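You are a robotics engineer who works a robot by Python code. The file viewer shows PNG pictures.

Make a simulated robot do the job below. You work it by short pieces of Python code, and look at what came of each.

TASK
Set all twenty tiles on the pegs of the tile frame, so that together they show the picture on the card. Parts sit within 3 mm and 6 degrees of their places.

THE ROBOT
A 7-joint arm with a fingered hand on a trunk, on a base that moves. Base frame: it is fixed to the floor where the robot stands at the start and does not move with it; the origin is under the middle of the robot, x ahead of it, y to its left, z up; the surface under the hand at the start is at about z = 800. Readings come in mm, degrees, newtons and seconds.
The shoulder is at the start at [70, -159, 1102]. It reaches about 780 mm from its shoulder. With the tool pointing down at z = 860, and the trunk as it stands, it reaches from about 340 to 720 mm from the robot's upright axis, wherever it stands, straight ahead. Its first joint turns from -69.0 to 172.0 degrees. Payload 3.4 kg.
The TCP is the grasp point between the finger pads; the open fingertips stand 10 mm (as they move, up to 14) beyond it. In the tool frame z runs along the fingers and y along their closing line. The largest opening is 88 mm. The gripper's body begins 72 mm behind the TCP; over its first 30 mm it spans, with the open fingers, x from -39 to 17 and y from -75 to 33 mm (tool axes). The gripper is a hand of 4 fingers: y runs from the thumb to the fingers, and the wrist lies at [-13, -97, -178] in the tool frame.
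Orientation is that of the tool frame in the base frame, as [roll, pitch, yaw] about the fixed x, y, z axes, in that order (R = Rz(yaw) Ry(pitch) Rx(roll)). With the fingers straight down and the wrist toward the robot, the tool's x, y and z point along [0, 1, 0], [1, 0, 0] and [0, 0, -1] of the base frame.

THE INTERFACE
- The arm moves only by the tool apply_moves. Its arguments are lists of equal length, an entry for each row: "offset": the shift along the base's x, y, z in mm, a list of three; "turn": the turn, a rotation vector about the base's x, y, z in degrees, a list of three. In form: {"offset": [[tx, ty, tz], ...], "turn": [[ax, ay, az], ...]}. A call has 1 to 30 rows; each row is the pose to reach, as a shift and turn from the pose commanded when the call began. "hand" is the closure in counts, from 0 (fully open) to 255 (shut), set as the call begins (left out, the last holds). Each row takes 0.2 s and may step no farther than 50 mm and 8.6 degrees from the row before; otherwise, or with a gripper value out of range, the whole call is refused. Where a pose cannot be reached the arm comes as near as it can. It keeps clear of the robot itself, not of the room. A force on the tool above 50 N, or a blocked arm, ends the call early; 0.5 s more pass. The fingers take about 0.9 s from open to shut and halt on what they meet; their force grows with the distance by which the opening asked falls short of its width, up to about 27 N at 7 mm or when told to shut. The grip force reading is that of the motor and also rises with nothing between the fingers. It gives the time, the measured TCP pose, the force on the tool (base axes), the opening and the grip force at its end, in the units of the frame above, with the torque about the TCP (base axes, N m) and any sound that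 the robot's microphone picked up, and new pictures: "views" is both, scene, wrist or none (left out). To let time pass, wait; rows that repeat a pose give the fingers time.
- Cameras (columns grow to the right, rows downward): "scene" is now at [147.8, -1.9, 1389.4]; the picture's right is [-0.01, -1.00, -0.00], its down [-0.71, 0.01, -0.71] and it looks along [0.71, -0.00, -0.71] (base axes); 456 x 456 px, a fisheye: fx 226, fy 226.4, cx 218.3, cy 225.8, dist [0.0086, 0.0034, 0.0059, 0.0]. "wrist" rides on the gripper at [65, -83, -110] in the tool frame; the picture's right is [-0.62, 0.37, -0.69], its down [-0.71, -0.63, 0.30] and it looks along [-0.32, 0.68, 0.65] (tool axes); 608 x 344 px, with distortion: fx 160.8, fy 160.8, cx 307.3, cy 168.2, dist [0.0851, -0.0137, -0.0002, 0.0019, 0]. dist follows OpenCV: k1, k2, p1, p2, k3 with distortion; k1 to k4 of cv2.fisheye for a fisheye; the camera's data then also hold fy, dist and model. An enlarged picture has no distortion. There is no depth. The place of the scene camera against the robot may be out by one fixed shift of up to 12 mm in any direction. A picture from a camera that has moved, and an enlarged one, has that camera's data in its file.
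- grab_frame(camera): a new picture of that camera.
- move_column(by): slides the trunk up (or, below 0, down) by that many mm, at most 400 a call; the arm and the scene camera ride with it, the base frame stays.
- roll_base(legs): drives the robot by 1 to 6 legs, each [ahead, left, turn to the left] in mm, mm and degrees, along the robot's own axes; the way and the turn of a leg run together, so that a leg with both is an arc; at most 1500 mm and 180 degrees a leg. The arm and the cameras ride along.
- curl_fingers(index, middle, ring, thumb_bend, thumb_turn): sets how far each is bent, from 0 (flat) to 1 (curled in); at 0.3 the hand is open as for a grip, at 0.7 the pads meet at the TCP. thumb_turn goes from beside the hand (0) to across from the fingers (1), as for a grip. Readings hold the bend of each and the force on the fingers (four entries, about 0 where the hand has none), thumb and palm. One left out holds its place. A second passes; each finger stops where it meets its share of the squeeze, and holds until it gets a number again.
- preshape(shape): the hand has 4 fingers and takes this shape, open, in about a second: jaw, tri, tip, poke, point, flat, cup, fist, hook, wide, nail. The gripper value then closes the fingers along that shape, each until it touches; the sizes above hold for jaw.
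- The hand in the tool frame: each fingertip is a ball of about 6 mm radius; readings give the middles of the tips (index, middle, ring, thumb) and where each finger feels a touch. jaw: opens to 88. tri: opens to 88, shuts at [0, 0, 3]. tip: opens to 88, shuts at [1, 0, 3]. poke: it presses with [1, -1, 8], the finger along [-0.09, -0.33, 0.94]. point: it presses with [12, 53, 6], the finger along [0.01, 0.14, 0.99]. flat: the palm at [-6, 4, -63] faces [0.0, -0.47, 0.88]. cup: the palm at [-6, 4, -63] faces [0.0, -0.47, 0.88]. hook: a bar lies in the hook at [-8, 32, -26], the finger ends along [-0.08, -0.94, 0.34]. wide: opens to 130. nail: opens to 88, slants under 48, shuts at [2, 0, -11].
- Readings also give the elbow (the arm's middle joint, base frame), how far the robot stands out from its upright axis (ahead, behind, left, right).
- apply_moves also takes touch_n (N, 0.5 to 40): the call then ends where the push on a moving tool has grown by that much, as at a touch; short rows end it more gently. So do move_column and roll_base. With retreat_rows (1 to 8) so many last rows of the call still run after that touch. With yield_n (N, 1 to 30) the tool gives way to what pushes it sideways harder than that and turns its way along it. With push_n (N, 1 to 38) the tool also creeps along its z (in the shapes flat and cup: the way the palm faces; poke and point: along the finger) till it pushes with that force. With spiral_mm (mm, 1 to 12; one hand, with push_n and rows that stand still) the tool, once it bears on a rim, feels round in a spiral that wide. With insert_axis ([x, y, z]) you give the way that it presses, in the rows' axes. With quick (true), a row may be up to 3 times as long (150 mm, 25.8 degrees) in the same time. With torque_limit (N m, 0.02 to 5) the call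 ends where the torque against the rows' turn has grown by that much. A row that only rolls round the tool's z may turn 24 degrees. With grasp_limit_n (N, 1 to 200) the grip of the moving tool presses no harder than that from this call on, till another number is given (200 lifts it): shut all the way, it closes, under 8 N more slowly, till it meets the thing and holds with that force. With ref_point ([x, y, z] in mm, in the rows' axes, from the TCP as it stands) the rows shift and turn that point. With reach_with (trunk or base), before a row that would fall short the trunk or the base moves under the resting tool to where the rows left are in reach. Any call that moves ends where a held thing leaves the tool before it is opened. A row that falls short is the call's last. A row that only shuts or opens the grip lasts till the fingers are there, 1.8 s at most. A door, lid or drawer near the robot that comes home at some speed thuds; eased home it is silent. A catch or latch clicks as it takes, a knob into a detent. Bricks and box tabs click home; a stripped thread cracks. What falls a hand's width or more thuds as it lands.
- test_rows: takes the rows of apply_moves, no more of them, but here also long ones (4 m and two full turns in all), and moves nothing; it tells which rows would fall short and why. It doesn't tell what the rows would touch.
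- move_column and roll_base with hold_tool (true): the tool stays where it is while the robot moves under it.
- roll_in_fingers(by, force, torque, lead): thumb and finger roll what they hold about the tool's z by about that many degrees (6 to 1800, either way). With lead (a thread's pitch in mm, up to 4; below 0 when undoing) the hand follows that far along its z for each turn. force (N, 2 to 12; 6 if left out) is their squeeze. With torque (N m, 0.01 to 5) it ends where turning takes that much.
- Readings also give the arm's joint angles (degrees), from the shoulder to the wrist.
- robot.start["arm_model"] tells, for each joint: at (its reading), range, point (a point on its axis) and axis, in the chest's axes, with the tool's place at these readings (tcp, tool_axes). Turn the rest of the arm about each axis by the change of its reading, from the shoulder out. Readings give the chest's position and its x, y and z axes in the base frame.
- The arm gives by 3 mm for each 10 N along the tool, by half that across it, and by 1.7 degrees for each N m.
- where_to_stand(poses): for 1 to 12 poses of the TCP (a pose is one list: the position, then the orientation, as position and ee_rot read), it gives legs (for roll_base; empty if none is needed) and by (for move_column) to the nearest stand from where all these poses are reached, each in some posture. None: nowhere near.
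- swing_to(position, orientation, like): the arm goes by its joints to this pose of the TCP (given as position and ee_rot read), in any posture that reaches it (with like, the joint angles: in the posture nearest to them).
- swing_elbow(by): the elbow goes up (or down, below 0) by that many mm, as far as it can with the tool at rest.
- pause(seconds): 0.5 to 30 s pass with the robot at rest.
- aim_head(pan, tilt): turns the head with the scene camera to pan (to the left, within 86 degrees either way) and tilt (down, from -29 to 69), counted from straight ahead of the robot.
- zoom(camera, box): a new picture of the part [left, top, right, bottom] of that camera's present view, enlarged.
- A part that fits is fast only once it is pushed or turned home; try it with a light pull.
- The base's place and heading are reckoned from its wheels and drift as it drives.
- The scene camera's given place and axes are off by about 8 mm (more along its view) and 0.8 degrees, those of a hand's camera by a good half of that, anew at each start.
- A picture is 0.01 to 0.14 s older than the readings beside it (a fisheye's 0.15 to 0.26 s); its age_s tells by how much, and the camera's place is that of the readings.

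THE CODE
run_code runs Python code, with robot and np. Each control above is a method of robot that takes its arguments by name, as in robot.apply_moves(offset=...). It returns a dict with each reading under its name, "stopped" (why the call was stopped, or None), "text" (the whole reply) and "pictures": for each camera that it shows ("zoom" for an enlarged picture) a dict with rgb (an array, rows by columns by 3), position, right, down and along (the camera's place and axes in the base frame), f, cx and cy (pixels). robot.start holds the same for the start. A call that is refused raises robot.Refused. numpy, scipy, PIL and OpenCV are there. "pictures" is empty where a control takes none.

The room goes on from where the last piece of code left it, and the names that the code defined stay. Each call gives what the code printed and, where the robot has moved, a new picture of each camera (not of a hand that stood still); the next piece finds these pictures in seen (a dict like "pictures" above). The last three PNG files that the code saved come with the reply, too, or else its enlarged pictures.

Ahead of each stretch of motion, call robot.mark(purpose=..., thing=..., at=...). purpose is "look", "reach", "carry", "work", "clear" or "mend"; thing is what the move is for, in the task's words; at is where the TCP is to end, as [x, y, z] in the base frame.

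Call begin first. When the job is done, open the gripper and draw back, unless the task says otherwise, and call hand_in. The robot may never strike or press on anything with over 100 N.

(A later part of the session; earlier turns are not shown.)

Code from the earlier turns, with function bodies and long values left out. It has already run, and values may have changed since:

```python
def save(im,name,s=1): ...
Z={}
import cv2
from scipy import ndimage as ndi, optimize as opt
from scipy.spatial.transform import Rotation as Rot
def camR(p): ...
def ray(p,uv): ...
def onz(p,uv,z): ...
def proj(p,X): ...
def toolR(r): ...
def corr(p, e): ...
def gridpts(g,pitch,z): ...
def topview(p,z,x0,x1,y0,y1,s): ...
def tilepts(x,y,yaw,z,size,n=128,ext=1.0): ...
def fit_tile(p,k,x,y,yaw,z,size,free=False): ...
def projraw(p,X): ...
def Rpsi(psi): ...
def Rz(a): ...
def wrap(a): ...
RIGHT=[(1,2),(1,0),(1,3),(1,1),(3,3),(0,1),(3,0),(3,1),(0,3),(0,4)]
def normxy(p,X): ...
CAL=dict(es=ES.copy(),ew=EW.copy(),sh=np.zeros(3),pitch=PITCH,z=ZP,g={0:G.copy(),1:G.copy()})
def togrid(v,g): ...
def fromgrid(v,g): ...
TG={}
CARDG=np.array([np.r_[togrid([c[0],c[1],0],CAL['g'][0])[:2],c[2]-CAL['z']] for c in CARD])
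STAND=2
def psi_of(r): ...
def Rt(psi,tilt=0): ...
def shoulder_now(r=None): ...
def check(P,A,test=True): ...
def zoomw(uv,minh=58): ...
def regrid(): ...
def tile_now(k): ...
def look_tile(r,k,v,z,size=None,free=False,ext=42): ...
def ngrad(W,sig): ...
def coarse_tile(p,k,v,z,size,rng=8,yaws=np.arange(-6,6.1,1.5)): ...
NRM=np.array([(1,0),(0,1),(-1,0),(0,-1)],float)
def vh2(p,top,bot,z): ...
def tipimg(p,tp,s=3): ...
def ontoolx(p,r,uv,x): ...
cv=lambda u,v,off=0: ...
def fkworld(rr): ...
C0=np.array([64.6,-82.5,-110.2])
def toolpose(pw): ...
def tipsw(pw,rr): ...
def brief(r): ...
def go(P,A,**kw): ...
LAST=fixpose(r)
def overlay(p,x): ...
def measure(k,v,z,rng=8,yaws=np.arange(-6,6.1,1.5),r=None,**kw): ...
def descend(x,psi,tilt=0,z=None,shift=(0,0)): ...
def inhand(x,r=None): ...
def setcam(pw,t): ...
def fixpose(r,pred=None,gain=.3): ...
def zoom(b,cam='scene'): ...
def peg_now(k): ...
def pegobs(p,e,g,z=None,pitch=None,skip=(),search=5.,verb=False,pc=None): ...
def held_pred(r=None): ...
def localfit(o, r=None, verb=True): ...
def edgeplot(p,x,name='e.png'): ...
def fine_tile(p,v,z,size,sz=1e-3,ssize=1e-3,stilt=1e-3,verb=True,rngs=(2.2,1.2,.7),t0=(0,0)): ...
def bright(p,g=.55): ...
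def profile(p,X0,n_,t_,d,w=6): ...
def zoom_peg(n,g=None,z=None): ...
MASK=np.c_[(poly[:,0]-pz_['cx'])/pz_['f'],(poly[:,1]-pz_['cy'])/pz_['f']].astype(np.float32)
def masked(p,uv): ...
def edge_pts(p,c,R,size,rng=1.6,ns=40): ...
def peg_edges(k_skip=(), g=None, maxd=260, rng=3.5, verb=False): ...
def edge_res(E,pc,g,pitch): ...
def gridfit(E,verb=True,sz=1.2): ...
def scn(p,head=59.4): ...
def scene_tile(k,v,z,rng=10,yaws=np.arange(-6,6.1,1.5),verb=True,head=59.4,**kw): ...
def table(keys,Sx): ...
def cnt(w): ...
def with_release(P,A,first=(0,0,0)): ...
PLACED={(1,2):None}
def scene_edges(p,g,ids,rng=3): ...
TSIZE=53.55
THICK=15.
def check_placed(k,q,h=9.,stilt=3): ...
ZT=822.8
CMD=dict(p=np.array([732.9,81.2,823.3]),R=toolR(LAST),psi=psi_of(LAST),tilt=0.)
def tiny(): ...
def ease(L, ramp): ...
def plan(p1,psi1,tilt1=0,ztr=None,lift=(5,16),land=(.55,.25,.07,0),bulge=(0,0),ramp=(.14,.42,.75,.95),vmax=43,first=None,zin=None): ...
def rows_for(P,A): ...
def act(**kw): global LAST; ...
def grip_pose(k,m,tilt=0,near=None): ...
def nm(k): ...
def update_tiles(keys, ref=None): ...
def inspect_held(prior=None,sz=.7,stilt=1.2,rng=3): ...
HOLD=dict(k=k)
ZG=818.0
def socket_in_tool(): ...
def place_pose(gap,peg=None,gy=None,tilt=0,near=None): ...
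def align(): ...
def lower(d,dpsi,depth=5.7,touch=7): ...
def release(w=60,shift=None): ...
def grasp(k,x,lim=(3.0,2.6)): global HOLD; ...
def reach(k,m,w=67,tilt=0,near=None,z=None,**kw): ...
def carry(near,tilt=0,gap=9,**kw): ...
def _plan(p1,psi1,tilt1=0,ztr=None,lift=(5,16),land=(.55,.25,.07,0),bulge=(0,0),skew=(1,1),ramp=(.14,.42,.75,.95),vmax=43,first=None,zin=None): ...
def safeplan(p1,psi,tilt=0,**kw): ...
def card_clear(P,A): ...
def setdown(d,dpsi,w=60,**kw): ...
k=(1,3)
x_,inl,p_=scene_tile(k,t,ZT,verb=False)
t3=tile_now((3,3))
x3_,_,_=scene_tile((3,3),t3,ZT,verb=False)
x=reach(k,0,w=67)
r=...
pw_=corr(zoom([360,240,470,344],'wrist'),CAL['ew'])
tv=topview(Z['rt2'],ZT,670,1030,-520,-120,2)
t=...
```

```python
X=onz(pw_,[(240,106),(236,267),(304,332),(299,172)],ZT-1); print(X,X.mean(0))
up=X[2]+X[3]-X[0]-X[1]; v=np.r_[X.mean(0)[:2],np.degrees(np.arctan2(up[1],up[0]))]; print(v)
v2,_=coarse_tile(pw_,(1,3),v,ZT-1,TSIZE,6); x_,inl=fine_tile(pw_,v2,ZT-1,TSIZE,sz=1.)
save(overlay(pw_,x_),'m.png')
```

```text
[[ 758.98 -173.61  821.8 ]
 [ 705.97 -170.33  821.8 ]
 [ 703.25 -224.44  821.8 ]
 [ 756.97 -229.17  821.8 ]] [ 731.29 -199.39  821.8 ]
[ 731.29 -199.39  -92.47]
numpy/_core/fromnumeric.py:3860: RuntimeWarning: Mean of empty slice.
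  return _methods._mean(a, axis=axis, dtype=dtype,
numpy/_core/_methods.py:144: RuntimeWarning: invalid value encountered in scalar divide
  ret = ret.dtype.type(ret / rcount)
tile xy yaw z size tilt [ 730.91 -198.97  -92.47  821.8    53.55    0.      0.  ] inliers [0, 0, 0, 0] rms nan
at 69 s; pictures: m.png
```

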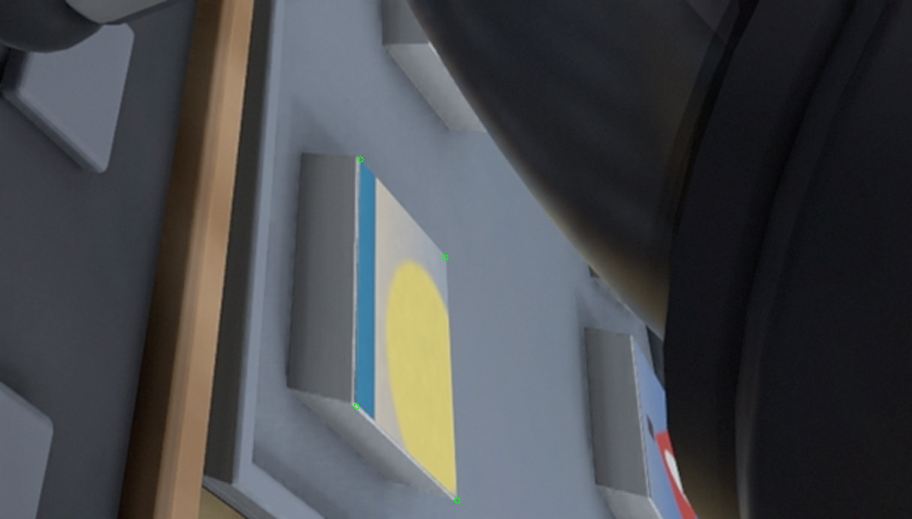

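```python
TG[1,3]=togrid([731,-199.2,-92.5],CAL['g'][2])
pw0=LAST['pictures']['wrist']; K=np.array([[pw0['f'],0,pw0['cx']],[0,pw0['fy'],pw0['cy']],[0,0,1.]])
low=cv2.undistortPoints(np.array([[[608,60]],[[608,344]],[[452,344]],[[450,298]],[[388,228]],[[352,243]],[[328,251]],[[302,258]],[[280,254]]],np.float32),K,pw0['dist'])[:,0]
MASK=np.vstack([MASK[:15],low]).astype(np.float32)
def good(inl): return sorted(inl)[1]>=8 and min(max(inl[0],inl[2]),max(inl[1],inl[3]))>=18
def grasp(k,x,lim=(3.0,2.6)):
    global HOLD
    a,yw=inhand(x); yw0=wrap(yw-90*round(yw/90))
    if abs(a[0]+.3)>4 or abs(a[1])>lim[0] or not(-4.5<a[2]<.4) or abs(yw0)>4:
        d=toolR(LAST)@[a[0]+.3,a[1],a[2]+1.5]; print('correcting',d,yw0)
        act(offset=[d.round(2).tolist()],turn=[[0,0,round(float(yw0),2)]],hand=cnt(60))
        x,inl,p=measure(k,x[:3],x[3],rng=4,yaws=[-1,0,1],sz=3,verb=False)
    r=act(offset=[[0,0,0]],turn=[[0,0,0]],hand=cnt(40),grasp_limit_n=9); print(r['fingertips'],r['finger forces'])
    assert holding(),'NO TILE IN THE PINCH'
    HOLD=dict(k=k); return inspect_held((x[:3],x[3]),rng=5)
def holding(): return 46<LAST['grip_width']<53 and LAST['gripper_force']>5
def reach(k,m,w=67,tilt=0,near=None,z=None,**kw):
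    p1,psi=grip_pose(k,m,near=near); p1[2]=ZG if z is None else z
    P,A=safeplan(p1,psi,tilt,**kw); print(k,p1,psi)
    if not check(P,A) or len(P)>30 or card_clear(P,A)<12: print('NOT RUN'); return None
    robot.mark(purpose=PURPOSE,thing=nm(k),at=p1.round(0).tolist()); r=go(P,A,hand=cnt(w))
    x,inl,p=measure(k,tile_now(k),ZT-1,rng=6,sz=3,verb=False); print('tile in tool',inhand(x),inl)
    assert good(inl) and not r['stopped'],'TILE NOT WHERE EXPECTED'
    return x
_align=align
def align():
    assert holding(),'TILE LOST'
    return _align()
def scene_check(k,head=59.4,z=None):
    # is the tile still where I think? photometric error of the head camera's view
    z=z or ZT; t=tile_now(k); Sx=robot.grab_frame(camera='scene')['pictures']['scene']; u=projraw(scn(Sx,head),[t[0],t[1],z])[0]
    p=scn(zoom([u[0]-25,u[1]-25,u[0]+25,u[1]+25]),head); v,s=coarse_tile(p,k,t,z,TSIZE,8); qq,e=fit_tile(p,k,*v,z,TSIZE-.3)
    print('scene',k,qq[:3]-t,'err %.1f'%e); return qq[:3]-t,e
PURPOSE='mend'
k=(1,3); x=reach(k,0,w=67,lift=(6,18))
PURPOSE='reach'
if x is not None: xh=grasp(k,x)
```

```text
(1, 3) [ 731.3  -199.21  818.  ] -92.5
rows 21 wrist dist 388..433 card 92 every row is in reach
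None t 73.3 cmd [ 731.3 -199.2  818. ] dev [0.2 0.5 1.7] psi -92.1(-92.5) F [-0.2, 0.9, 1.0] w 69.4 0.2 q [131  30 -29  95 141  51 -39] elb 1239.8 trunk 114.0
tile in tool (array([ 0.63, -1.43, -2.21]), np.float64(-0.7107262821888867)) [37, 35, 15, 0]
None t 74.7 cmd [ 731.3 -199.2  818. ] dev [0.2 0.5 1.7] psi -92.1(-92.5) F [0.5, 0.2, 0.7] w 49.3 9.5 q [131  30 -29  95 141  51 -39] elb 1239.8 trunk 114.0
[[7.4, 30.1, 2.5], [-6.8, 29.0, 2.6], [-21.0, -5.8, -51.3], [0.0, -32.1, 2.9]] [4.3, 4.5, 0.0, 0.1, 8.7, 0.0]
in hand [-0.11 -1.12 -2.27] yaw -0.3 tilt [ 0.01 -0.62] [35, 24, 14, 0]
at 75 s; pictures: scene, wrist, m.png
```

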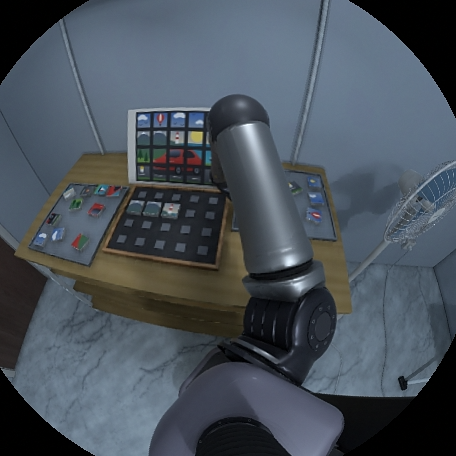

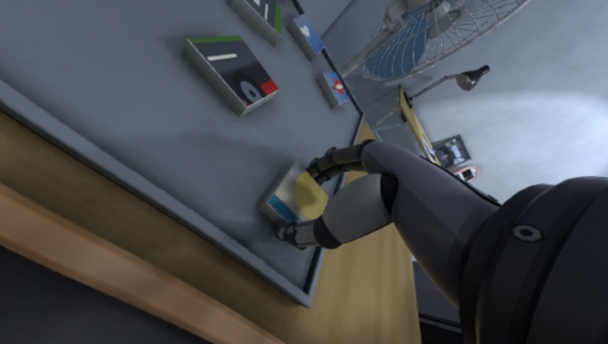

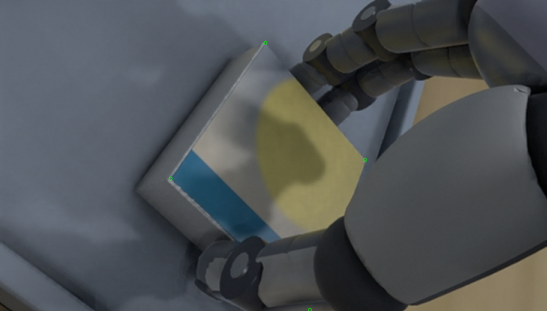

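```python
BB=np.array([-.05,-.35,1.5]); BC=np.array([-.75,.85,0])
def carry(near,tilt=0,gap=9,**kw):
    assert holding()
    k=HOLD['k']; p1,psi=place_pose(gap,tilt=tilt,near=near); p1-=BB+Rpsi(psi)@BC
    kw.setdefault('ztr',866); kw.setdefault('land',(.5,.15,0)); kw.setdefault('zin',p1[2]+16); kw.setdefault('lift',(6,19))
    P,A=safeplan(p1,psi,tilt,**kw)
    if not check(P,A) or len(P)>30 or card_clear(P,A)<12: print('NOT RUN'); return None
    robot.mark(purpose='carry',thing=nm(k),at=(p1-[0,0,gap+5]).round(0).tolist()); return go(P,A)
r=carry(-2)
if r: d,dpsi,q=align(); ok=setdown(d,dpsi,65)
for kk in [(0,1),(3,0),(3,3),(0,3),(0,4),(3,1)]: scene_check(kk)
```

```text
rows 20 wrist dist 383..430 card 99 every row is in reach
None t 79.2 cmd [730.    7.1 839.5] dev [ 0.6 -0.1  1.5] psi -1.7(-1.9) F [0.8, -0.4, -0.3] w 48.8 8.9 q [130   5 -24 106  82  10 -39] elb 1263.7 trunk 114.0
grid here - model [-0.22  0.73  0.06 -0.42] sd [0.07 0.06 0.03 0.07] edges 14 bad 0 med 0.34
in hand [ 0.46 -1.43 -2.41] yaw -1.0 tilt [ 0.77 -0.19] [40, 35, 15, 0]
to go [ 0.51 -0.85 -8.94] turn 0.62 true-cmd [ 0.59 -0.8   1.3 ]
None t 80.5 cmd [730.5   6.2 824.8] dev [0.4 1.1 1.6] psi -1.3(-1.3) F [0.2, -0.7, -0.5] w 48.8 9.2 q [129   9 -22 105  74  13 -34] elb 1254.5 trunk 114.0
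grid here - model [-0.9   1.2  -0.06  0.09] sd [0.07 0.06 0.03 0.07] edges 12 bad 0 med 0.35
in hand [ 0.92 -1.32 -2.49] yaw -0.7 tilt [0.03 0.04] [40, 39, 15, 0]
to go [-0.77 -0.58  6.07] turn -0.23 true-cmd [ 1.15 -0.55  0.86]
SUNK 6.1 finger forces [4.5, 4.7, 0.0, 0.0, 8.3, 0.1]
None t 81.6 cmd [730.5   6.2 824.8] dev [0.  1.4 1.8] psi -1.2(-1.3) F [-0.6, 0.9, -0.3] w 66.0 0.1 q [129   9 -22 105  74  13 -34] elb 1257.0 trunk 114.0
finger forces [0.0, 0.0, 0.1, 0.0, 0.0, 0.0] tips [[7.8, 39.0, 2.5], [-7.1, 37.9, 2.9], [-21.3, -6.1, -49.5], [-0.2, -40.3, 3.0]]
grid here - model [-0.74  0.99 -0.05 -0.37] sd [0.08 0.06 0.03 0.08] edges 13 bad 0 med 0.29
(1, 3) offset, height over peg [0.06 0.94 9.51] yaw 0.2 tilt [0.45 0.07] [35, 39, 15, 0]
scene (0, 1) [-1.68  0.2  -0.1 ] err 2.0
scene (3, 0) [-1.65  0.64  0.01] err 2.4
scene (3, 3) [-0.99  0.06  0.15] err 2.9
scene (0, 3) [-1.63  0.49 -0.17] err 1.3
scene (0, 4) [-1.63  0.74 -0.42] err 1.8
scene (3, 1) [-3.94 -0.15 -0.52] err 4.4
at 82 s; pictures: scene, wrist, m.png
```

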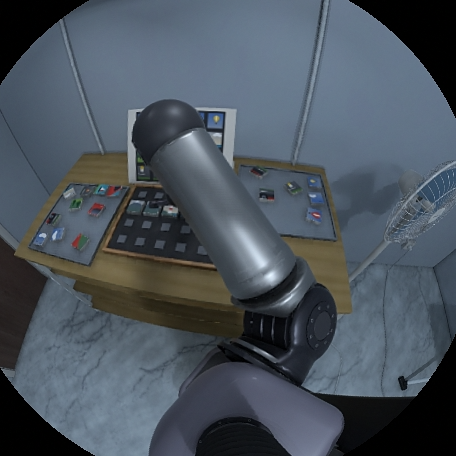

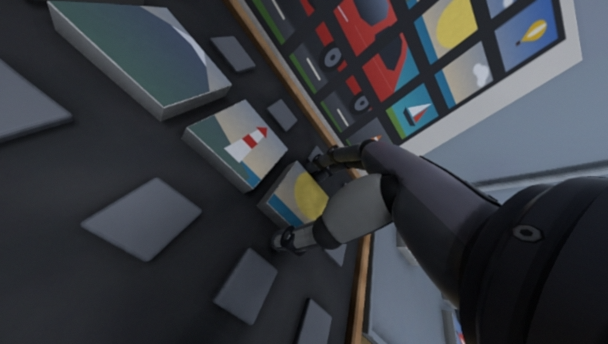

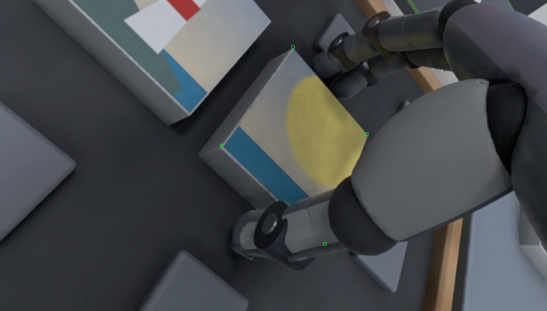

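```python
def tryseq(poses):
    P=np.array([p[0] for p in poses],float); A=np.array([p[1:] for p in poses],float); off=(P-CMD['p']).tolist(); turn=[]
    # dense enough that the turn keeps its direction
    Pd=[];Ad=[];p0=CMD['p'];a0=np.array([CMD['psi'],CMD['tilt']])
    for p,a in zip(P,A):
        n=max(1,int(np.ceil(abs(a[0]-a0[0])/45)))
        for i in range(1,n+1): Pd.append(p0+(p-p0)*i/n); Ad.append(a0+(a-a0)*i/n)
        p0=p;a0=a
    off,turn=rows_for(np.array(Pd),np.array(Ad)); Sx=shoulder_now()
    print([round(np.linalg.norm(p+Rt(*a)@[-12.5,-97,-178]-Sx)) for p,a in zip(P,A)],len(off),robot.test_rows(offset=off,turn=turn)['text'].split('\nfingertips')[0])
def job(k,psi,dpsi,tilt=0,zs=(866,818,825)):
    t=tile_now(k); g=peg_now(k); return [([t[0],t[1],zs[0]],psi,tilt),([t[0],t[1],zs[1]],psi,tilt),([t[0],t[1],zs[0]],psi,tilt),([g[0],g[1],zs[0]],psi+dpsi,tilt),([g[0],g[1],zs[2]],psi+dpsi,tilt)]
up=[(CMD['p']+[0,0,40],CMD['psi'],0)]
tryseq(up+job((0,1),-15,103)); tryseq(up+job((3,0),33,-35)); tryseq(up+job((3,3),-93,181)); tryseq(up+job((0,3),-84,172))
print(Rt(0,10)@[-12.5,-97,-178])
for tl in (0,-8,-14): tryseq(up+job((0,4),-2,-90,tl))
for tl in (0,8,14): tryseq(up+job((3,1),-36,-146,tl))
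```

```text
[386, 394, 404, 394, 560, 566] 8 every row is in reach
[386, 540, 547, 540, 474, 480] 6 every row is in reach
[386, 522, 529, 522, 318, 328] 12 every row is in reach
[386, 525, 532, 525, 504, 510] 10 every row is in reach
[-97.   -43.22 173.13]
[386, 576, 583, 576, 533, 539] 7 would fall short: row 3 (row 3: the arm is stretched; short by 37.0 mm and 0.0 degrees; another posture of the arm reaches the last pose; with reach_with the robot looks for a place from which the rows are in reach)
[386, 567, 574, 567, 555, 560] 7 every row is in reach
[386, 562, 569, 562, 571, 577] 7 every row is in reach
[386, 574, 581, 574, 538, 544] 9 would fall short: row 3 (row 3: the arm is stretched; short by 19.0 mm and 0.0 degrees; another posture of the arm reaches the last pose; with reach_with the robot looks for a place from which the rows are in reach)
[386, 559, 566, 559, 557, 563] 9 every row is in reach
[386, 548, 556, 548, 571, 578] 9 every row is in reach
at 82 s; pictures: scene, wrist
```

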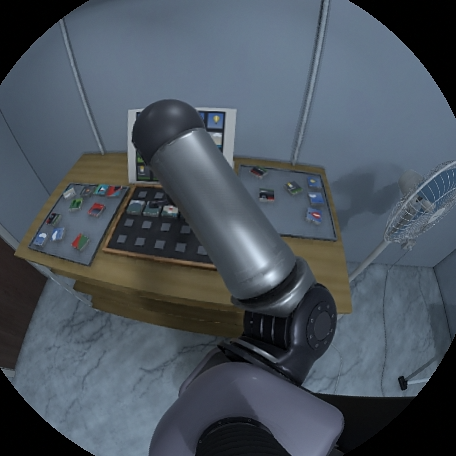

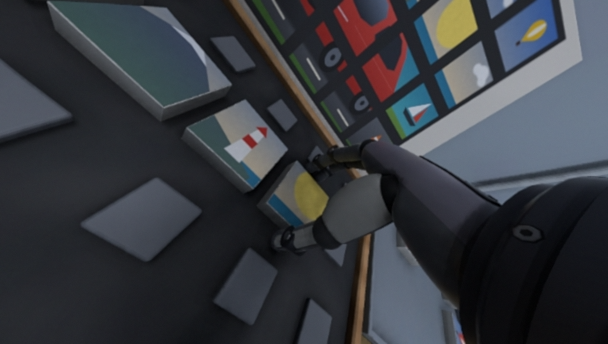

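```python
def cycle(k,m,near_pick,near_place,wrel=65,w=66,tilt=0,rk={},ck={},sk={}):
    x=reach(k,m,w=w,near=near_pick,tilt=tilt,**rk)
    if x is None: return False
    grasp(k,x); r=carry(near_place,tilt=tilt,**ck)
    if not r: return False
    d,dpsi,q=align(); return setdown(d,dpsi,wrel,**sk)
for kk in [(0,1),(3,0),(0,3),(0,4)]: TG[kk][0]-=1.
print(cycle((0,1),90,-15,88))
for kk in [(3,0)]: scene_check(kk)
```

```text
(0, 1) [ 766.94 -420.58  818.  ] -15.097680300056652
rows 20 wrist dist 332..403 card 96 every row is in reach
None t 86.1 cmd [ 766.9 -420.6  818. ] dev [-1.   1.   1.6] psi -15.0(-15.1) F [0.2, -0.5, 0.6] w 66.7 0.0 q [153  50 -78 103 -52  23  55] elb 1243.3 trunk 114.0
tile in tool (array([-1.1 , -1.35, -2.48]), np.float64(-90.7026184206259)) [0, 24, 40, 14]
None t 87.3 cmd [ 766.9 -420.6  818. ] dev [-1.   0.6  1.6] psi -15.0(-15.1) F [0.7, -0.1, 0.1] w 49.1 9.2 q [154  50 -78 103 -52  23  55] elb 1243.4 trunk 114.0
[[8.6, 29.0, 3.0], [-7.7, 31.0, 3.3], [-20.2, -5.9, -51.3], [-0.4, -31.1, 3.0]] [4.9, 3.9, 0.1, 0.0, 8.9, 0.0]
in hand [-0.91 -0.54 -2.63] yaw -90.1 tilt [ 0.6  -0.58] [0, 30, 40, 13]
rows 22 wrist dist 370..562 card 54 every row is in reach
None t 92.9 cmd [801.2 139.1 839.1] dev [-1.6  2.5  1.5] psi 88.0(87.9) F [0.0, 0.1, -1.2] w 48.9 9.0 q [  98   22  -29   36 -110   57   92] elb 1117.0 trunk 114.0
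grid here - model [ 0.12 -0.88  0.04 -0.2 ] sd [0.1  0.1  0.05 0.11] edges 6 bad 0 med 0.37
in hand [-1.27 -0.43 -2.89] yaw -89.8 tilt [0.88 0.8 ] [0, 38, 40, 12]
to go [ 1.38 -1.94 -8.85] turn -0.33 true-cmd [-1.07  2.38  1.09]
None t 93.9 cmd [802.6 137.1 824.6] dev [-0.8  1.   4.7] psi 87.5(87.6) F [0.7, 0.9, 3.1] w 49.1 9.0 q [  97   22  -29   35 -109   57   92] elb 1106.9 trunk 114.0
grid here - model [ 0.65 -0.95 -0.06 -1.63] sd [0.1  0.1  0.05 0.1 ] edges 6 bad 0 med 0.3
in hand [-1.29 -0.25 -3.17] yaw -89.9 tilt [ 1.29 -0.17] [0, 40, 32, 12]
to go [-0.1   0.36  2.06] turn 0.10 true-cmd [-1.14  1.56  4.45]
SUNK 2.1 finger forces [5.3, 4.4, 0.0, 0.1, 7.9, 0.1]
NOT SEATED
False
scene (3, 0) [-0.54  0.49 -0.01] err 2.1
at 94 s; pictures: scene, wrist, m.png
```

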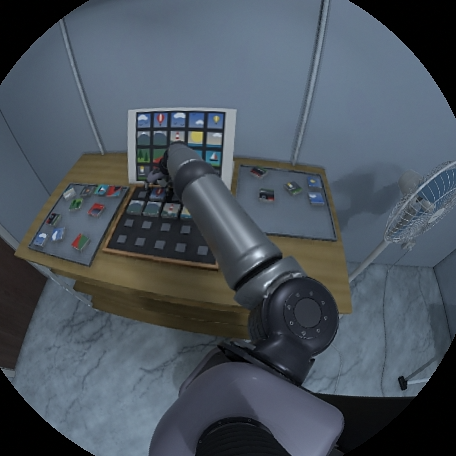

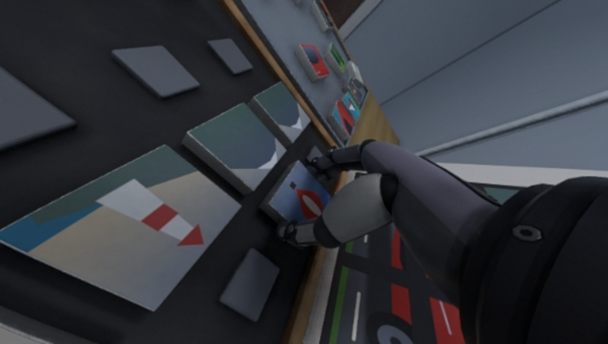

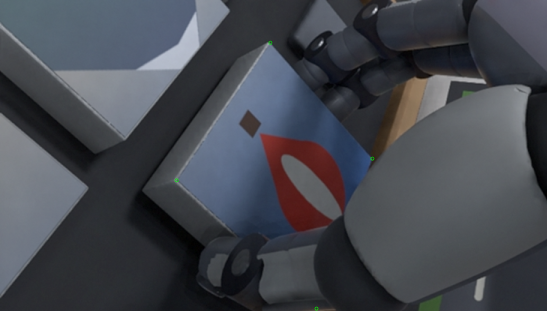

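```python
k=(0,1); E=peg_edges(list(PLACED)+[k]); q=gridfit(E); print([(divmod(e[0],5),e[1]) for e in E])
for kk in [(1,1),(1,0),(1,2)]:
    print('was',PLACED[kk]); check_placed(kk,q,h=9.3,stilt=.3)
r=act(offset=[[.3,1.1,.3],[.3,1.1,0]],turn=[[0,0,0]]*2)
d2,dp2,q=align(); print('SUNK %.1f'%d2[2],r['finger forces'])
```

```text
grid here - model [ 0.64 -0.95 -0.06 -1.63] sd [0.1  0.1  0.05 0.1 ] edges 6 bad 0 med 0.3
[((0, 2), 0), ((0, 2), 1), ((2, 0), 1), ((2, 0), 2), ((2, 1), 1), ((2, 1), 2)]
was [ 0.29 -0.8   9.31  0.06]
(1, 1) offset, height over peg [-0.28  0.25  9.23] yaw -0.1 tilt [-0.2  -0.16] [40, 40, 40, 24]
was [0.26 0.37 9.15 0.03]
(1, 0) offset, height over peg [-0.18  0.71  9.22] yaw -0.0 tilt [ 0.01 -0.21] [40, 40, 34, 30]
was [0.59 1.04 9.26 0.07]
(1, 2) offset, height over peg [-0.18  0.22 10.52] yaw -0.0 tilt [0.02 0.04] [40, 40, 23, 38]
None t 94.4 cmd [802.8 138.2 824.6] dev [0.2 1.8 2. ] psi 87.6(87.6) F [0.3, 1.4, 0.3] w 48.9 8.9 q [  96   23  -29   33 -109   57   93] elb 1102.7 trunk 114.0
grid here - model [ 0.53 -0.25  0.02 -0.73] sd [0.09 0.1  0.05 0.09] edges 6 bad 0 med 0.18
in hand [-1.08 -0.67 -3.45] yaw -89.9 tilt [0.93 1.12] [0, 40, 35, 8]
to go [-0.67  0.15  4.31] turn 0.16 true-cmd [-0.41  1.32  1.91]
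SUNK 4.3 [5.2, 4.3, 0.0, 0.1, 7.6, 0.0]
at 94 s; pictures: scene, wrist, m.png
```

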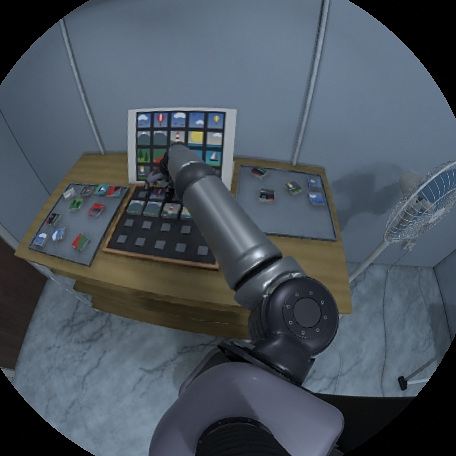

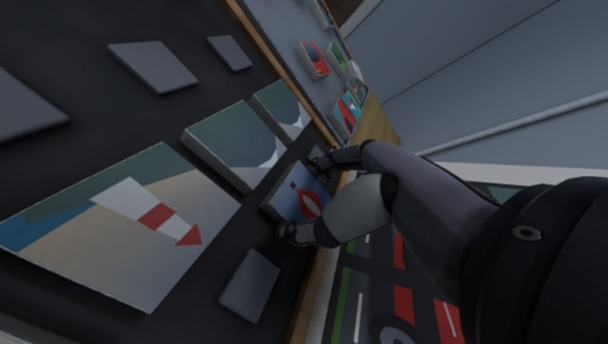

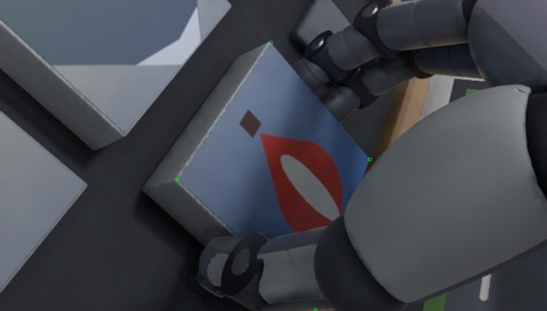

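```python
r=act(offset=[[-.2,.7,-1.5]],turn=[[0,0,0]]); print(r['finger forces'])
release(66); E=peg_edges(PLACED); q=gridfit(E); PLACED[k],p,x=check_placed(k,q,stilt=1)
def socket_in_tool(): return HOLD['p']-HOLD['n']*THICK-[0,.6,0]
scene_check((3,0))
save(cv2.resize(overlay(p,x),None,fx=.6,fy=.6,interpolation=cv2.INTER_AREA),'m.png')
```

```text
None t 94.9 cmd [802.6 138.9 823.1] dev [0.3 0.5 2.3] psi 87.5(87.6) F [0.5, 1.3, 0.6] w 48.9 9.4 q [  96   23  -29   33 -109   57   93] elb 1105.3 trunk 114.0
[5.1, 4.2, 0.1, 0.1, 7.8, 0.0]
None t 96.1 cmd [802.6 138.9 823.1] dev [-0.3  0.3  1.8] psi 87.6(87.6) F [0.2, 0.4, -0.1] w 68.1 0.1 q [  95   22  -29   33 -109   57   93] elb 1105.3 trunk 114.0
finger forces [0.0, 0.0, 0.1, 0.0, 0.1, 0.1] tips [[8.2, 39.2, 3.8], [-7.3, 39.5, 3.4], [-21.2, -5.9, -49.1], [-0.3, -39.9, 3.3]]
grid here - model [ 0.58 -0.29 -0.01 -0.51] sd [0.09 0.1  0.05 0.09] edges 6 bad 0 med 0.1
(0, 1) offset, height over peg [-0.77 -1.31 10.63] yaw 0.1 tilt [0.14 0.22] [0, 40, 38, 13]
scene (3, 0) [-0.72  0.71 -0.01] err 2.1
at 96 s; pictures: scene, wrist, m.png
```

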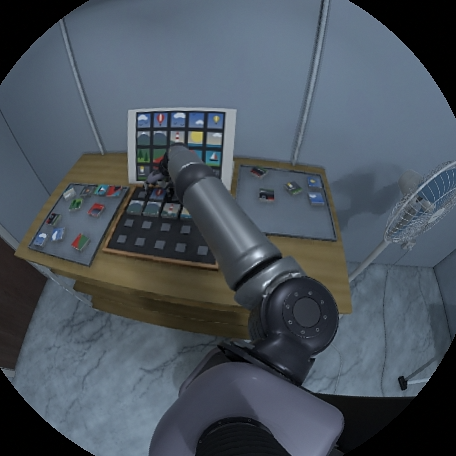

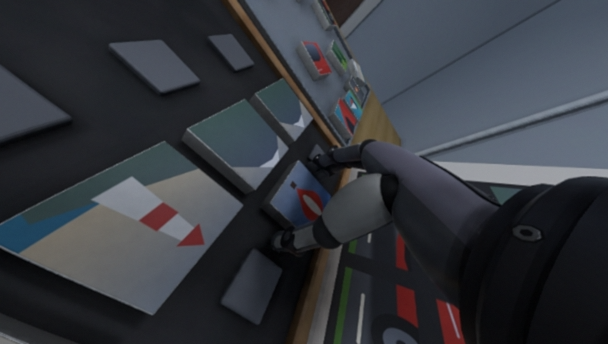

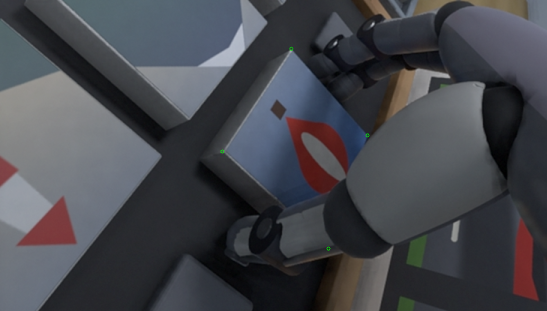

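```python
WB=53.9
def sil_pts(p,c,R,rng=2.,ns=30):
    im=np.log(p['rgb'].astype(np.float32)+12); out=[]; d=np.arange(-rng-.6,rng+.61,.1)
    for sd,(nx,ny) in enumerate(NRM):
        n_=R@[nx,ny,0]; t_=R@[-ny,nx,0]; v=c+n_*27-p['position']; t=(v@n_)/-(v@R[:,2]); near=t<-.04
        if abs(t)<.04: continue
        c2=c-R[:,2]*THICK*near; hw=(WB if near else TSIZE)/2
        for u in np.linspace(-.45,.45,ns)*54:
            X=c2+n_*(hw+d[:,None,None])+t_*(u+np.linspace(-.6,.6,5)[None,:,None]); uv=proj(p,X.reshape(-1,3))
            pr=np.stack([ndi.map_coordinates(im[...,k],[uv[:,1],uv[:,0]],order=1,cval=np.nan) for k in range(3)],-1).reshape(len(d),5,3).mean(1)
            if not np.isfinite(pr).all(): continue
            lin=np.exp(pr); G_=ndi.gaussian_filter1d(lin,1.3,axis=0,order=1)*10
            g=-G_.mean(1) if near else np.linalg.norm(G_,axis=1)/1.73
            i=6+g[6:-6].argmax()
            if g[i]<6 or g[i]<g[i-1] or g[i]<g[i+1]: continue
            e=d[i]+.05*(g[i-1]-g[i+1])/(g[i-1]-2*g[i]+g[i+1]-1e-9); w=proj(p,c2+n_*(hw+e)+t_*u)[0]
            if 'wrist' in p.get('cam','wrist') and masked(p,[w])[0]: continue
            out.append((sd,near,u,e,w))
    return out
def sil_tile(p,x,sz=3,stilt=1.,verb=False,rngs=(2.,.9),t0=None):
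    x=np.array(x,float)[[0,1,2,3,5,6]]; x00=x.copy(); x00[4:]=0 if t0 is None else t0
    Rof=lambda x:Rot.from_rotvec(np.radians([x[4],x[5],0])).as_matrix()@Rz(x[2])
    for rng in rngs:
        S_=sil_pts(p,np.array([x[0],x[1],x[3]]),Rof(x),rng); sd=np.array([s[0] for s in S_]); near=np.array([s[1] for s in S_]); et=np.array([s[2] for s in S_]); en=np.array([s[3] for s in S_]); keep=np.zeros(len(sd),bool)
        for s in range(4):
            I=np.nonzero(sd==s)[0]; best=None
            if len(I)<5: continue
            for sl in np.arange(-.04,.0401,.004):
                e=en[I]-sl*et[I]; M=np.abs(e[:,None]-e[None])<.12; sc=M.sum(1)-20*abs(sl); j=sc.argmax()
                if best is None or sc[j]>best[0]: best=(sc[j],I[M[j]])
            if len(best[1])>=5: keep[best[1]]=True
        D=ray(p,np.array([s[4] for s in S_])[keep]); sd=sd[keep]; near=near[keep]; o=p['position']
        def res(x):
            R=Rof(x); c=np.array([x[0],x[1],x[3]])-np.outer(near*THICK,R[:,2]); X=o+D*(((c-o)@R[:,2])/(D@R[:,2]))[:,None]
            return ((((X-c)@R)[:,:2]*NRM[sd]).sum(1)-np.where(near,WB,TSIZE)/2)/.12
        def tot(x):
            e=res(x); return np.r_[np.sign(e)*np.sqrt(2*(np.sqrt(1+e**2)-1))*.5,(x[3:]-x00[3:])/[sz,stilt,stilt],(x[:3]-x00[:3])/5]
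        x=opt.least_squares(tot,x,x_scale=[1,1,1,min(1,sz),min(1,stilt),min(1,stilt)]).x
    e=res(x); inl=[int(((np.abs(e)<2)&(sd==s)).sum()) for s in range(4)]
    if verb: print('  side means',[round(float(e[sd==s].mean()*.12),2) if (sd==s).any() else None for s in range(4)])
    return np.r_[x[:4],TSIZE,x[4:]],inl
def check_placed(k,q,h=9.2,stilt=.3,sz=3,verb=False):
    pg=gridpts(q[:3],CAL['pitch'],q[3])[k[0]*5+k[1]]; v=[pg[0],pg[1],q[2]]; p=look_tile(LAST,k,v,q[3]+h-5,ext=30)
    v,s=coarse_tile(p,k,v,q[3]+h,TSIZE,5,[-3,-1.5,0,1.5,3]); x,inl=sil_tile(p,np.r_[v,q[3]+h,TSIZE,0,0],sz=sz,stilt=stilt,verb=verb)
    d=Rz(-q[2])@[x[0]-pg[0],x[1]-pg[1],x[3]-q[3]]; print(k,'offset, height over peg',d,'yaw %.1f'%(x[2]-q[2]),'tilt',x[5:],inl); return np.r_[d,x[2]-q[2]],p,x
for kk in [(1,1),(1,0),(1,2),(0,1)]: _,p,x=check_placed(kk,q,verb=True)
save(bright(p,.6),'m.png',1.3)
```

```text
side means [0.0, -0.0, 0.0, -0.0]
(1, 1) offset, height over peg [-0.48 -0.68  9.97] yaw -0.0 tilt [-0.05  0.03] [30, 30, 30, 30]
  side means [0.0, -0.0, 0.0, None]
(1, 0) offset, height over peg [-0.38 -0.74 10.01] yaw -0.0 tilt [0.02 0.02] [30, 30, 27, 0]
  side means [0.01, -0.01, 0.01, -0.01]
(1, 2) offset, height over peg [-0.09  0.27 10.  ] yaw -0.0 tilt [0.01 0.13] [30, 30, 29, 29]
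  side means [None, 0.0, -0.0, 0.0]
(0, 1) offset, height over peg [-0.1  -0.72 10.01] yaw 0.0 tilt [0.01 0.01] [0, 30, 30, 11]
at 96 s; pictures: m.png
```

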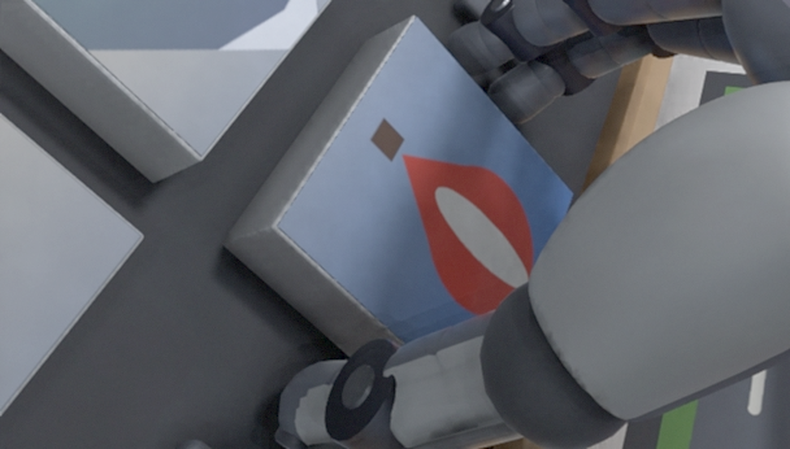

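```python
VIEWS=[]
def survey(q,maxd=250,keys=None,verb=True):
    pc=corr(LAST['pictures']['wrist'],CAL['ew']); out={}
    for kk in (keys or PLACED):
        pg=gridpts(q[:3],CAL['pitch'],q[3])[kk[0]*5+kk[1]]; X=pg+[0,0,9]; v=X-pc['position']
        if np.linalg.norm(v)>maxd or v@camR(pc)[2]/np.linalg.norm(v)<.55: continue
        c=projraw(pc,X)[0]
        if not(20<c[0]<590 and 15<c[1]<330) or cv2.pointPolygonTest(MASK,tuple(float(a) for a in normxy(pc,X)[0]),True)>-.03: continue
        try:
            import io,contextlib
            with contextlib.redirect_stdout(io.StringIO()): d,p,x=check_placed(kk,q,h=HT)
            _,inl=sil_tile(p,x,stilt=.3,rngs=(.9,))
        except Exception as e: continue
        if sorted(inl)[1]>=9:
            VIEWS.append((kk,Rz(-q[2])@(pc['position']-pg),d[:3],TSIZE)); out[kk]=d
            if verb: print('  ',kk,d,inl)
    return out
HT=10.
survey(q,verb=False)
k=(3,0); x=reach(k,0,w=66,near=33)
if x is not None:
    grasp(k,x); r=carry(-2)
    if r: d,dpsi,q=align(); survey(q)
```

```text
bulge -20 (1, 1) margin 1
(3, 0) [ 898.97 -358.9   818.  ] 33.21400905846713
rows 22 wrist dist 475..566 card 27 every row is in reach
None t 101.6 cmd [ 899.  -358.9  818. ] dev [0.4 0.8 1.4] psi 33.4(33.2) F [-0.8, 0.2, -0.1] w 68.1 0.0 q [ 123   68  -54   48 -108   50   88] elb 1131.1 trunk 114.0
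tile in tool (array([-0.21, -2.41, -2.91]), np.float64(-0.28475542875551696)) [20, 40, 13, 0]
None t 103.0 cmd [ 899.  -358.9  818. ] dev [0.5 0.9 1.4] psi 33.4(33.2) F [-0.3, 0.6, 0.2] w 49.3 9.2 q [ 123   68  -54   48 -108   50   88] elb 1131.1 trunk 114.0
[[8.0, 30.7, 3.3], [-6.7, 29.2, 2.9], [-21.0, -6.1, -50.5], [0.8, -31.1, 2.1]] [4.3, 4.6, 0.0, 0.0, 8.8, 0.1]
in hand [-0.34 -1.19 -2.86] yaw -0.4 tilt [0.17 0.54] [25, 40, 14, 0]
rows 24 wrist dist 359..544 card 55 every row is in reach
None t 108.3 cmd [602.9 216.  838.9] dev [0.1 1.4 1.6] psi -1.7(-1.8) F [-0.3, -0.1, 0.1] w 48.4 8.9 q [120 -15  -6  79 -40 -36 105] elb 1215.4 trunk 114.0
grid here - model [-0.38  1.37  0.01  0.22] sd [0.31 0.67 0.1  0.39] edges 4 bad 0 med 0.11
in hand [-0.44 -0.78 -3.04] yaw -0.4 tilt [ 1.14 -0.36] [30, 40, 14, 0]
to go [-0.25 -0.73 -8.43] turn -0.04 true-cmd [ 0.44 -0.55  0.75]
at 108 s; pictures: scene, wrist, m.png
```

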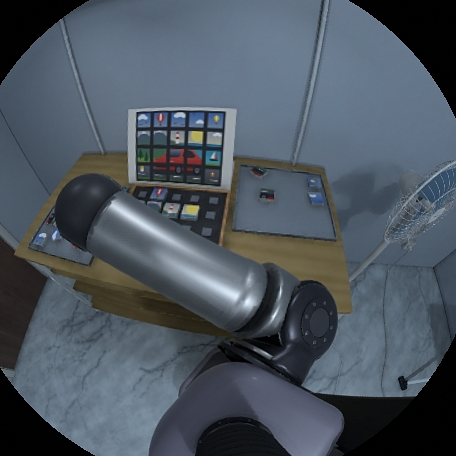

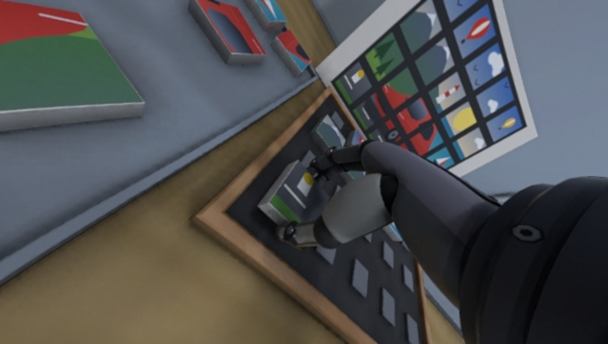

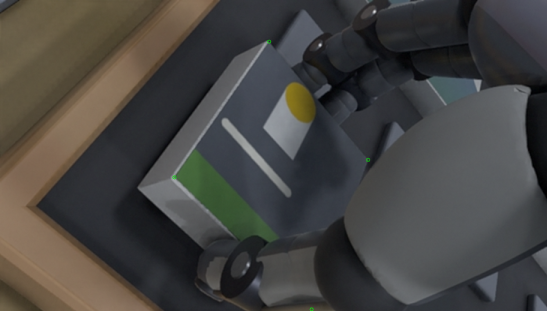

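```python
E=peg_edges(list(PLACED)+[k],maxd=380); print([(divmod(e[0],5),e[1]) for e in E]); q=gridfit(E)
_,p,x=check_placed((1,0),q,h=10,verb=True)
v,z=held_pred(); ph=corr(zoom([250,147,350,245],'wrist'),CAL['ew'])
xs,inl=sil_tile(ph,np.r_[v,z,TSIZE,0,0],sz=2,stilt=1.5,verb=True); print(inhand(xs),xs[5:],inl)
Rr=Rot.from_rotvec(np.radians([xs[5],xs[6],0])).as_matrix(); pg=gridpts(q[:3],CAL['pitch'],q[3])[15]
print('socket - peg',xs[[0,1,3]]-Rr[:,2]*THICK-pg)
print(VIEWS); tiny()
```

```text
[((0, 0), 0), ((0, 0), 3), ((2, 0), 0), ((2, 2), 3), ((2, 3), 0), ((2, 3), 3), ((3, 1), 3), ((3, 2), 0), ((3, 2), 3), ((3, 3), 0), ((3, 3), 3), ((3, 4), 0), ((3, 4), 3)]
grid here - model [-0.29  0.84 -0.07  0.09] sd [0.11 0.17 0.04 0.1 ] edges 13 bad 0 med 0.5
  side means [0.01, -0.01, 0.09, -0.04]
(1, 0) offset, height over peg [-0.64 -0.28  9.67] yaw 0.2 tilt [ 0.1  -0.51] [30, 30, 5, 12]
  side means [0.0, 0.0, 0.0, None]
(array([ 0.68, -2.27, -4.43]), np.float64(-0.3596586588765831)) [ 1.14 -0.36] [21, 30, 13, 0]
socket - peg [-0.91  2.31  9.95]
[((1, 2), array([  1.65, -16.01, 114.33]), array([-0.09,  0.27,  9.99]), 53.55), ((1, 0), array([   1.65, -151.71,  114.33]), array([-0.38, -0.74, 10.03]), 53.55), ((1, 1), array([  1.65, -83.86, 114.33]), array([-0.45, -0.68,  9.96]), 53.55), ((0, 1), array([-66.19, -83.86, 114.33]), array([-0.11, -0.74, 10.02]), 53.55)]
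at 108 s; pictures: ok.png
```

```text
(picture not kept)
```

```python
def inspect_sil(sz=.6):
    v,z=held_pred(); p=corr(zoom([250,147,350,245],'wrist'),CAL['ew']); k=HOLD['k']
    v2,_=coarse_tile(p,k,v,z-.7,TSIZE,3,[-2,-1,0,1,2]); c=p['position']; v2[:2]=c[:2]+(v2[:2]-c[:2])*(c[2]-z)/(c[2]-z+.7)
    x,inl=sil_tile(p,np.r_[v2,z,TSIZE,0,0],sz=sz,stilt=1.5); save(cv2.resize(overlay(p,x),None,fx=.5,fy=.5,interpolation=cv2.INTER_AREA),'m.png')
    a,yw=inhand(x); n_=toolR(LAST).T@(Rot.from_rotvec(np.radians([x[5],x[6],0])).as_matrix()[:,2])
    tp=np.array(LAST['fingertips']); print('in hand',a,'yaw %.1f'%yw,'tilt',x[5:],inl,'tips y %.2f'%(tp[:2,1].mean()/2+tp[3,1]/2))
    assert good(inl) or sorted(inl)[2]>=18,'poor outline'
    HOLD.update(p=a,yaw=yw,n=n_); return x
def socket_in_tool(): return HOLD['p']-HOLD['n']*THICK
_inspect_held=inspect_held
def inspect_held(*a,**kw):
    x=_inspect_held(*a,**kw); HOLD['p']=HOLD['p']+(C0-HOLD['p'])*.0075; return x
HOLD['p']=HOLD['p']+(C0-HOLD['p'])*.0075
def locate():
    E=peg_edges(list(PLACED)+([HOLD['k']] if holding() else []),maxd=380); return gridfit(E)
def align():
    assert holding(),'TILE LOST'
    k=HOLD['k']; q=locate(); xh=inspect_sil()
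    peg=gridpts(q[:3],CAL['pitch'],q[3])[k[0]*5+k[1]]; p1,psi=place_pose(0,peg,q[2],CMD['tilt'])
    d=p1-LAST['position']; dpsi=wrap(psi-psi_of(LAST)); true=LAST['position']-(q[[0,1,3]]-np.r_[CAL['g'][STAND][:2],CAL['z']])
    print('to go',d,'turn %.2f'%dpsi,'true-cmd',true-CMD['p']); return d,dpsi,q
def lower(d,dpsi,depth=6.0,touch=9):
    zs=[d[2]*.45,d[2]+1,d[2]-depth*.55,d[2]-depth]; fs=[.9,1,1,1]
    r=act(offset=[[round(float(d[0]*f),2),round(float(d[1]*f),2),round(float(z),2)] for f,z in zip(fs,zs)],turn=[[0,0,round(float(dpsi*f),2)] for f in fs],touch_n=touch)
    d2,dp2,q=align(); print('SUNK %.1f'%d2[2],'finger forces',r['finger forces']); return d2,dp2,q
def letgo(w,**kw):
    k=HOLD['k']; release(w,**kw); q=locate(); PLACED[k],p,x=check_placed(k,q,h=10,stilt=1)
    save(cv2.resize(overlay(p,x),None,fx=.5,fy=.5,interpolation=cv2.INTER_AREA),'m.png'); return abs(PLACED[k][2]-10)<1 and np.hypot(*PLACED[k][:2])<1.8
def setdown(d,dpsi,w=60,**kw):
    if np.hypot(d[0],d[1])>4 or abs(dpsi)>3 or not(-14<d[2]<-5): print('CHECK before lowering'); return False
    d2,dp2,q=lower(d,dpsi)
    if d2[2]<3.6 or np.hypot(d2[0],d2[1])>2.2: print('NOT SEATED'); return False
    return letgo(w,**kw)
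d,dpsi,q=align(); print(setdown(d,dpsi,61))
for kk in [(3,3),(0,3)]: scene_check(kk)
```

```text
grid here - model [-0.29  0.84 -0.07  0.09] sd [0.11 0.17 0.04 0.1 ] edges 13 bad 0 med 0.5
in hand [ 0.56 -2.11 -4.09] yaw -0.2 tilt [ 1.25 -0.77] [21, 30, 13, 0] tips y -1.15
to go [ 0.63 -2.17 -9.61] turn -0.29 true-cmd [ 0.34 -0.02  0.87]
None t 110.3 cmd [603.5 213.9 823.3] dev [-0.3  2.2  1.7] psi -2.2(-2.1) F [0.0, 0.5, -0.7] w 48.2 9.0 q [118 -14  -4  78 -44 -36 108] elb 1205.1 trunk 114.0
grid here - model [-0.93  1.57  0.02 -0.25] sd [0.11 0.16 0.04 0.1 ] edges 12 bad 0 med 0.22
in hand [ 0.66 -2.16 -4.23] yaw -0.1 tilt [ 0.29 -0.53] [26, 30, 12, 0] tips y -1.15
to go [-0.56  0.23  5.47] turn 0.10 true-cmd [ 0.76 -0.27  1.28]
SUNK 5.5 finger forces [3.8, 4.4, 0.0, 0.0, 8.2, 0.0]
None t 111.6 cmd [603.5 213.9 823.3] dev [0.2 0.7 1. ] psi -2.2(-2.1) F [0.6, 0.1, 0.0] w 61.3 0.1 q [118 -14  -4  78 -44 -36 109] elb 1205.1 trunk 114.0
finger forces [0.1, 0.0, 0.0, 0.0, 0.2, 0.0] tips [[8.3, 36.3, 2.4], [-6.8, 36.3, 2.9], [-21.1, -6.4, -47.3], [0.0, -37.8, 2.9]]
grid here - model [-0.86  1.52  0.02  0.35] sd [0.12 0.22 0.06 0.14] edges 12 bad 0 med 0.18
(3, 0) offset, height over peg [0.3  0.04 9.95] yaw -0.4 tilt [-0.04  0.04] [30, 30, 13, 0]
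True
scene (3, 3) [-1.02  0.09  0.14] err 2.9
scene (0, 3) [-0.68  0.51 -0.17] err 1.3
at 112 s; pictures: scene, wrist, m.png
```

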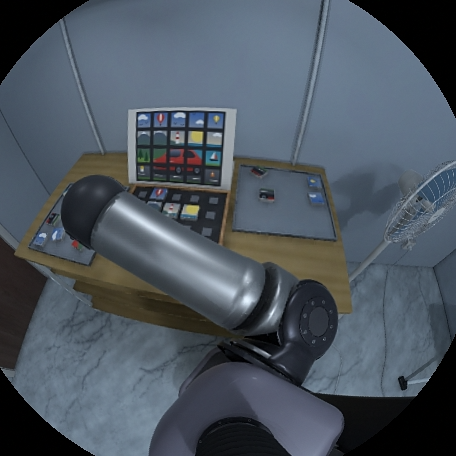

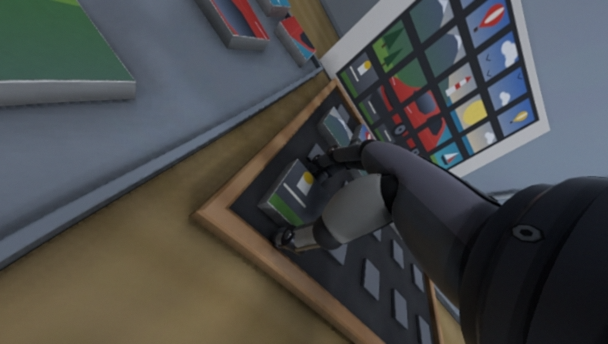

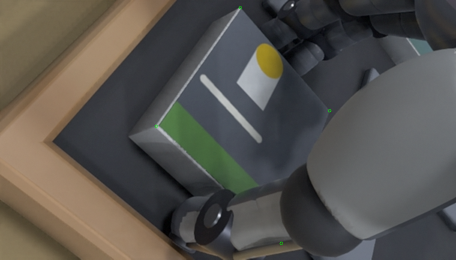

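```python
ZG=819.2; BB=np.array([0.,.1,1.3]); BC=np.array([-.3,.6,0])
print(cycle((3,3),90,-93,88,wrel=65,rk=dict(first=(1.5,0,0))))
for kk in [(0,3),(0,4)]: scene_check(kk)
```

```text
(3, 3) [ 845.82 -251.82  819.2 ] -93.27867687063929
rows 22 wrist dist 428..530 card 36 every row is in reach
None t 116.6 cmd [ 845.8 -251.8  819.2] dev [-0.4  0.9  0.8] psi -93.0(-93.3) F [-0.6, 0.4, 0.1] w 66.4 0.1 q [113  41 -31  58 -25 -61 117] elb 1160.2 trunk 114.0
tile in tool (array([-2.2 ,  1.51, -1.22]), np.float64(-90.37343342941688)) [0, 20, 40, 15]
None t 117.8 cmd [ 845.8 -251.8  819.2] dev [-0.4  0.8  0.8] psi -93.0(-93.3) F [-0.5, 0.1, 0.1] w 49.0 9.5 q [113  41 -31  58 -25 -61 117] elb 1161.2 trunk 114.0
[[7.0, 29.7, 2.7], [-6.2, 31.0, 2.7], [-21.2, -5.9, -51.2], [-0.2, -30.6, 3.4]] [5.1, 4.1, 0.0, 0.0, 9.0, 0.0]
in hand [-2.55  0.19 -1.44] yaw -89.9 tilt [-0.58 -0.81] [0, 27, 40, 13]
rows 30 wrist dist 293..530 card 37 every row is in reach
None t 124.2 cmd [591.9  10.9 839.7] dev [ 0.1 -0.   1.2] psi 87.7(87.7) F [0.4, 0.2, -0.7] w 49.1 9.2 q [126  -7 -40 123 -70  63  36] elb 1249.1 trunk 114.0
grid here - model [-0.72 -0.54  0.06 -0.28] sd [0.12 0.12 0.03 0.12] edges 14 bad 0 med 0.7
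in hand [-1.18 -0.99 -2.26] yaw -89.6 tilt [-0.03 -1.11] [0, 12, 30, 12] tips y -0.38
Traceback (most recent call last):
  File "code71", line 3, in <module>
    print(cycle((3,3),90,-93,88,wrel=65,rk=dict(first=(1.5,0,0))))
          ~~~~~^^^^^^^^^^^^^^^^^^^^^^^^^^^^^^^^^^^^^^^^^^^^^^^^^^
  File "code64", line 7, in cycle
    d,dpsi,q=align(); return setdown(d,dpsi,wrel,**sk)
             ~~~~~^^
  File "code70", line 19, in align
    k=HOLD['k']; q=locate(); xh=inspect_sil()
                                ~~~~~~~~~~~^^
  File "code70", line 8, in inspect_sil
    assert good(inl) or sorted(inl)[2]>=18,'poor outline'
           ^^^^^^^^^^^^^^^^^^^^^^^^^^^^^^^
AssertionError: poor outline
at 124 s; pictures: scene, wrist, m.png
```

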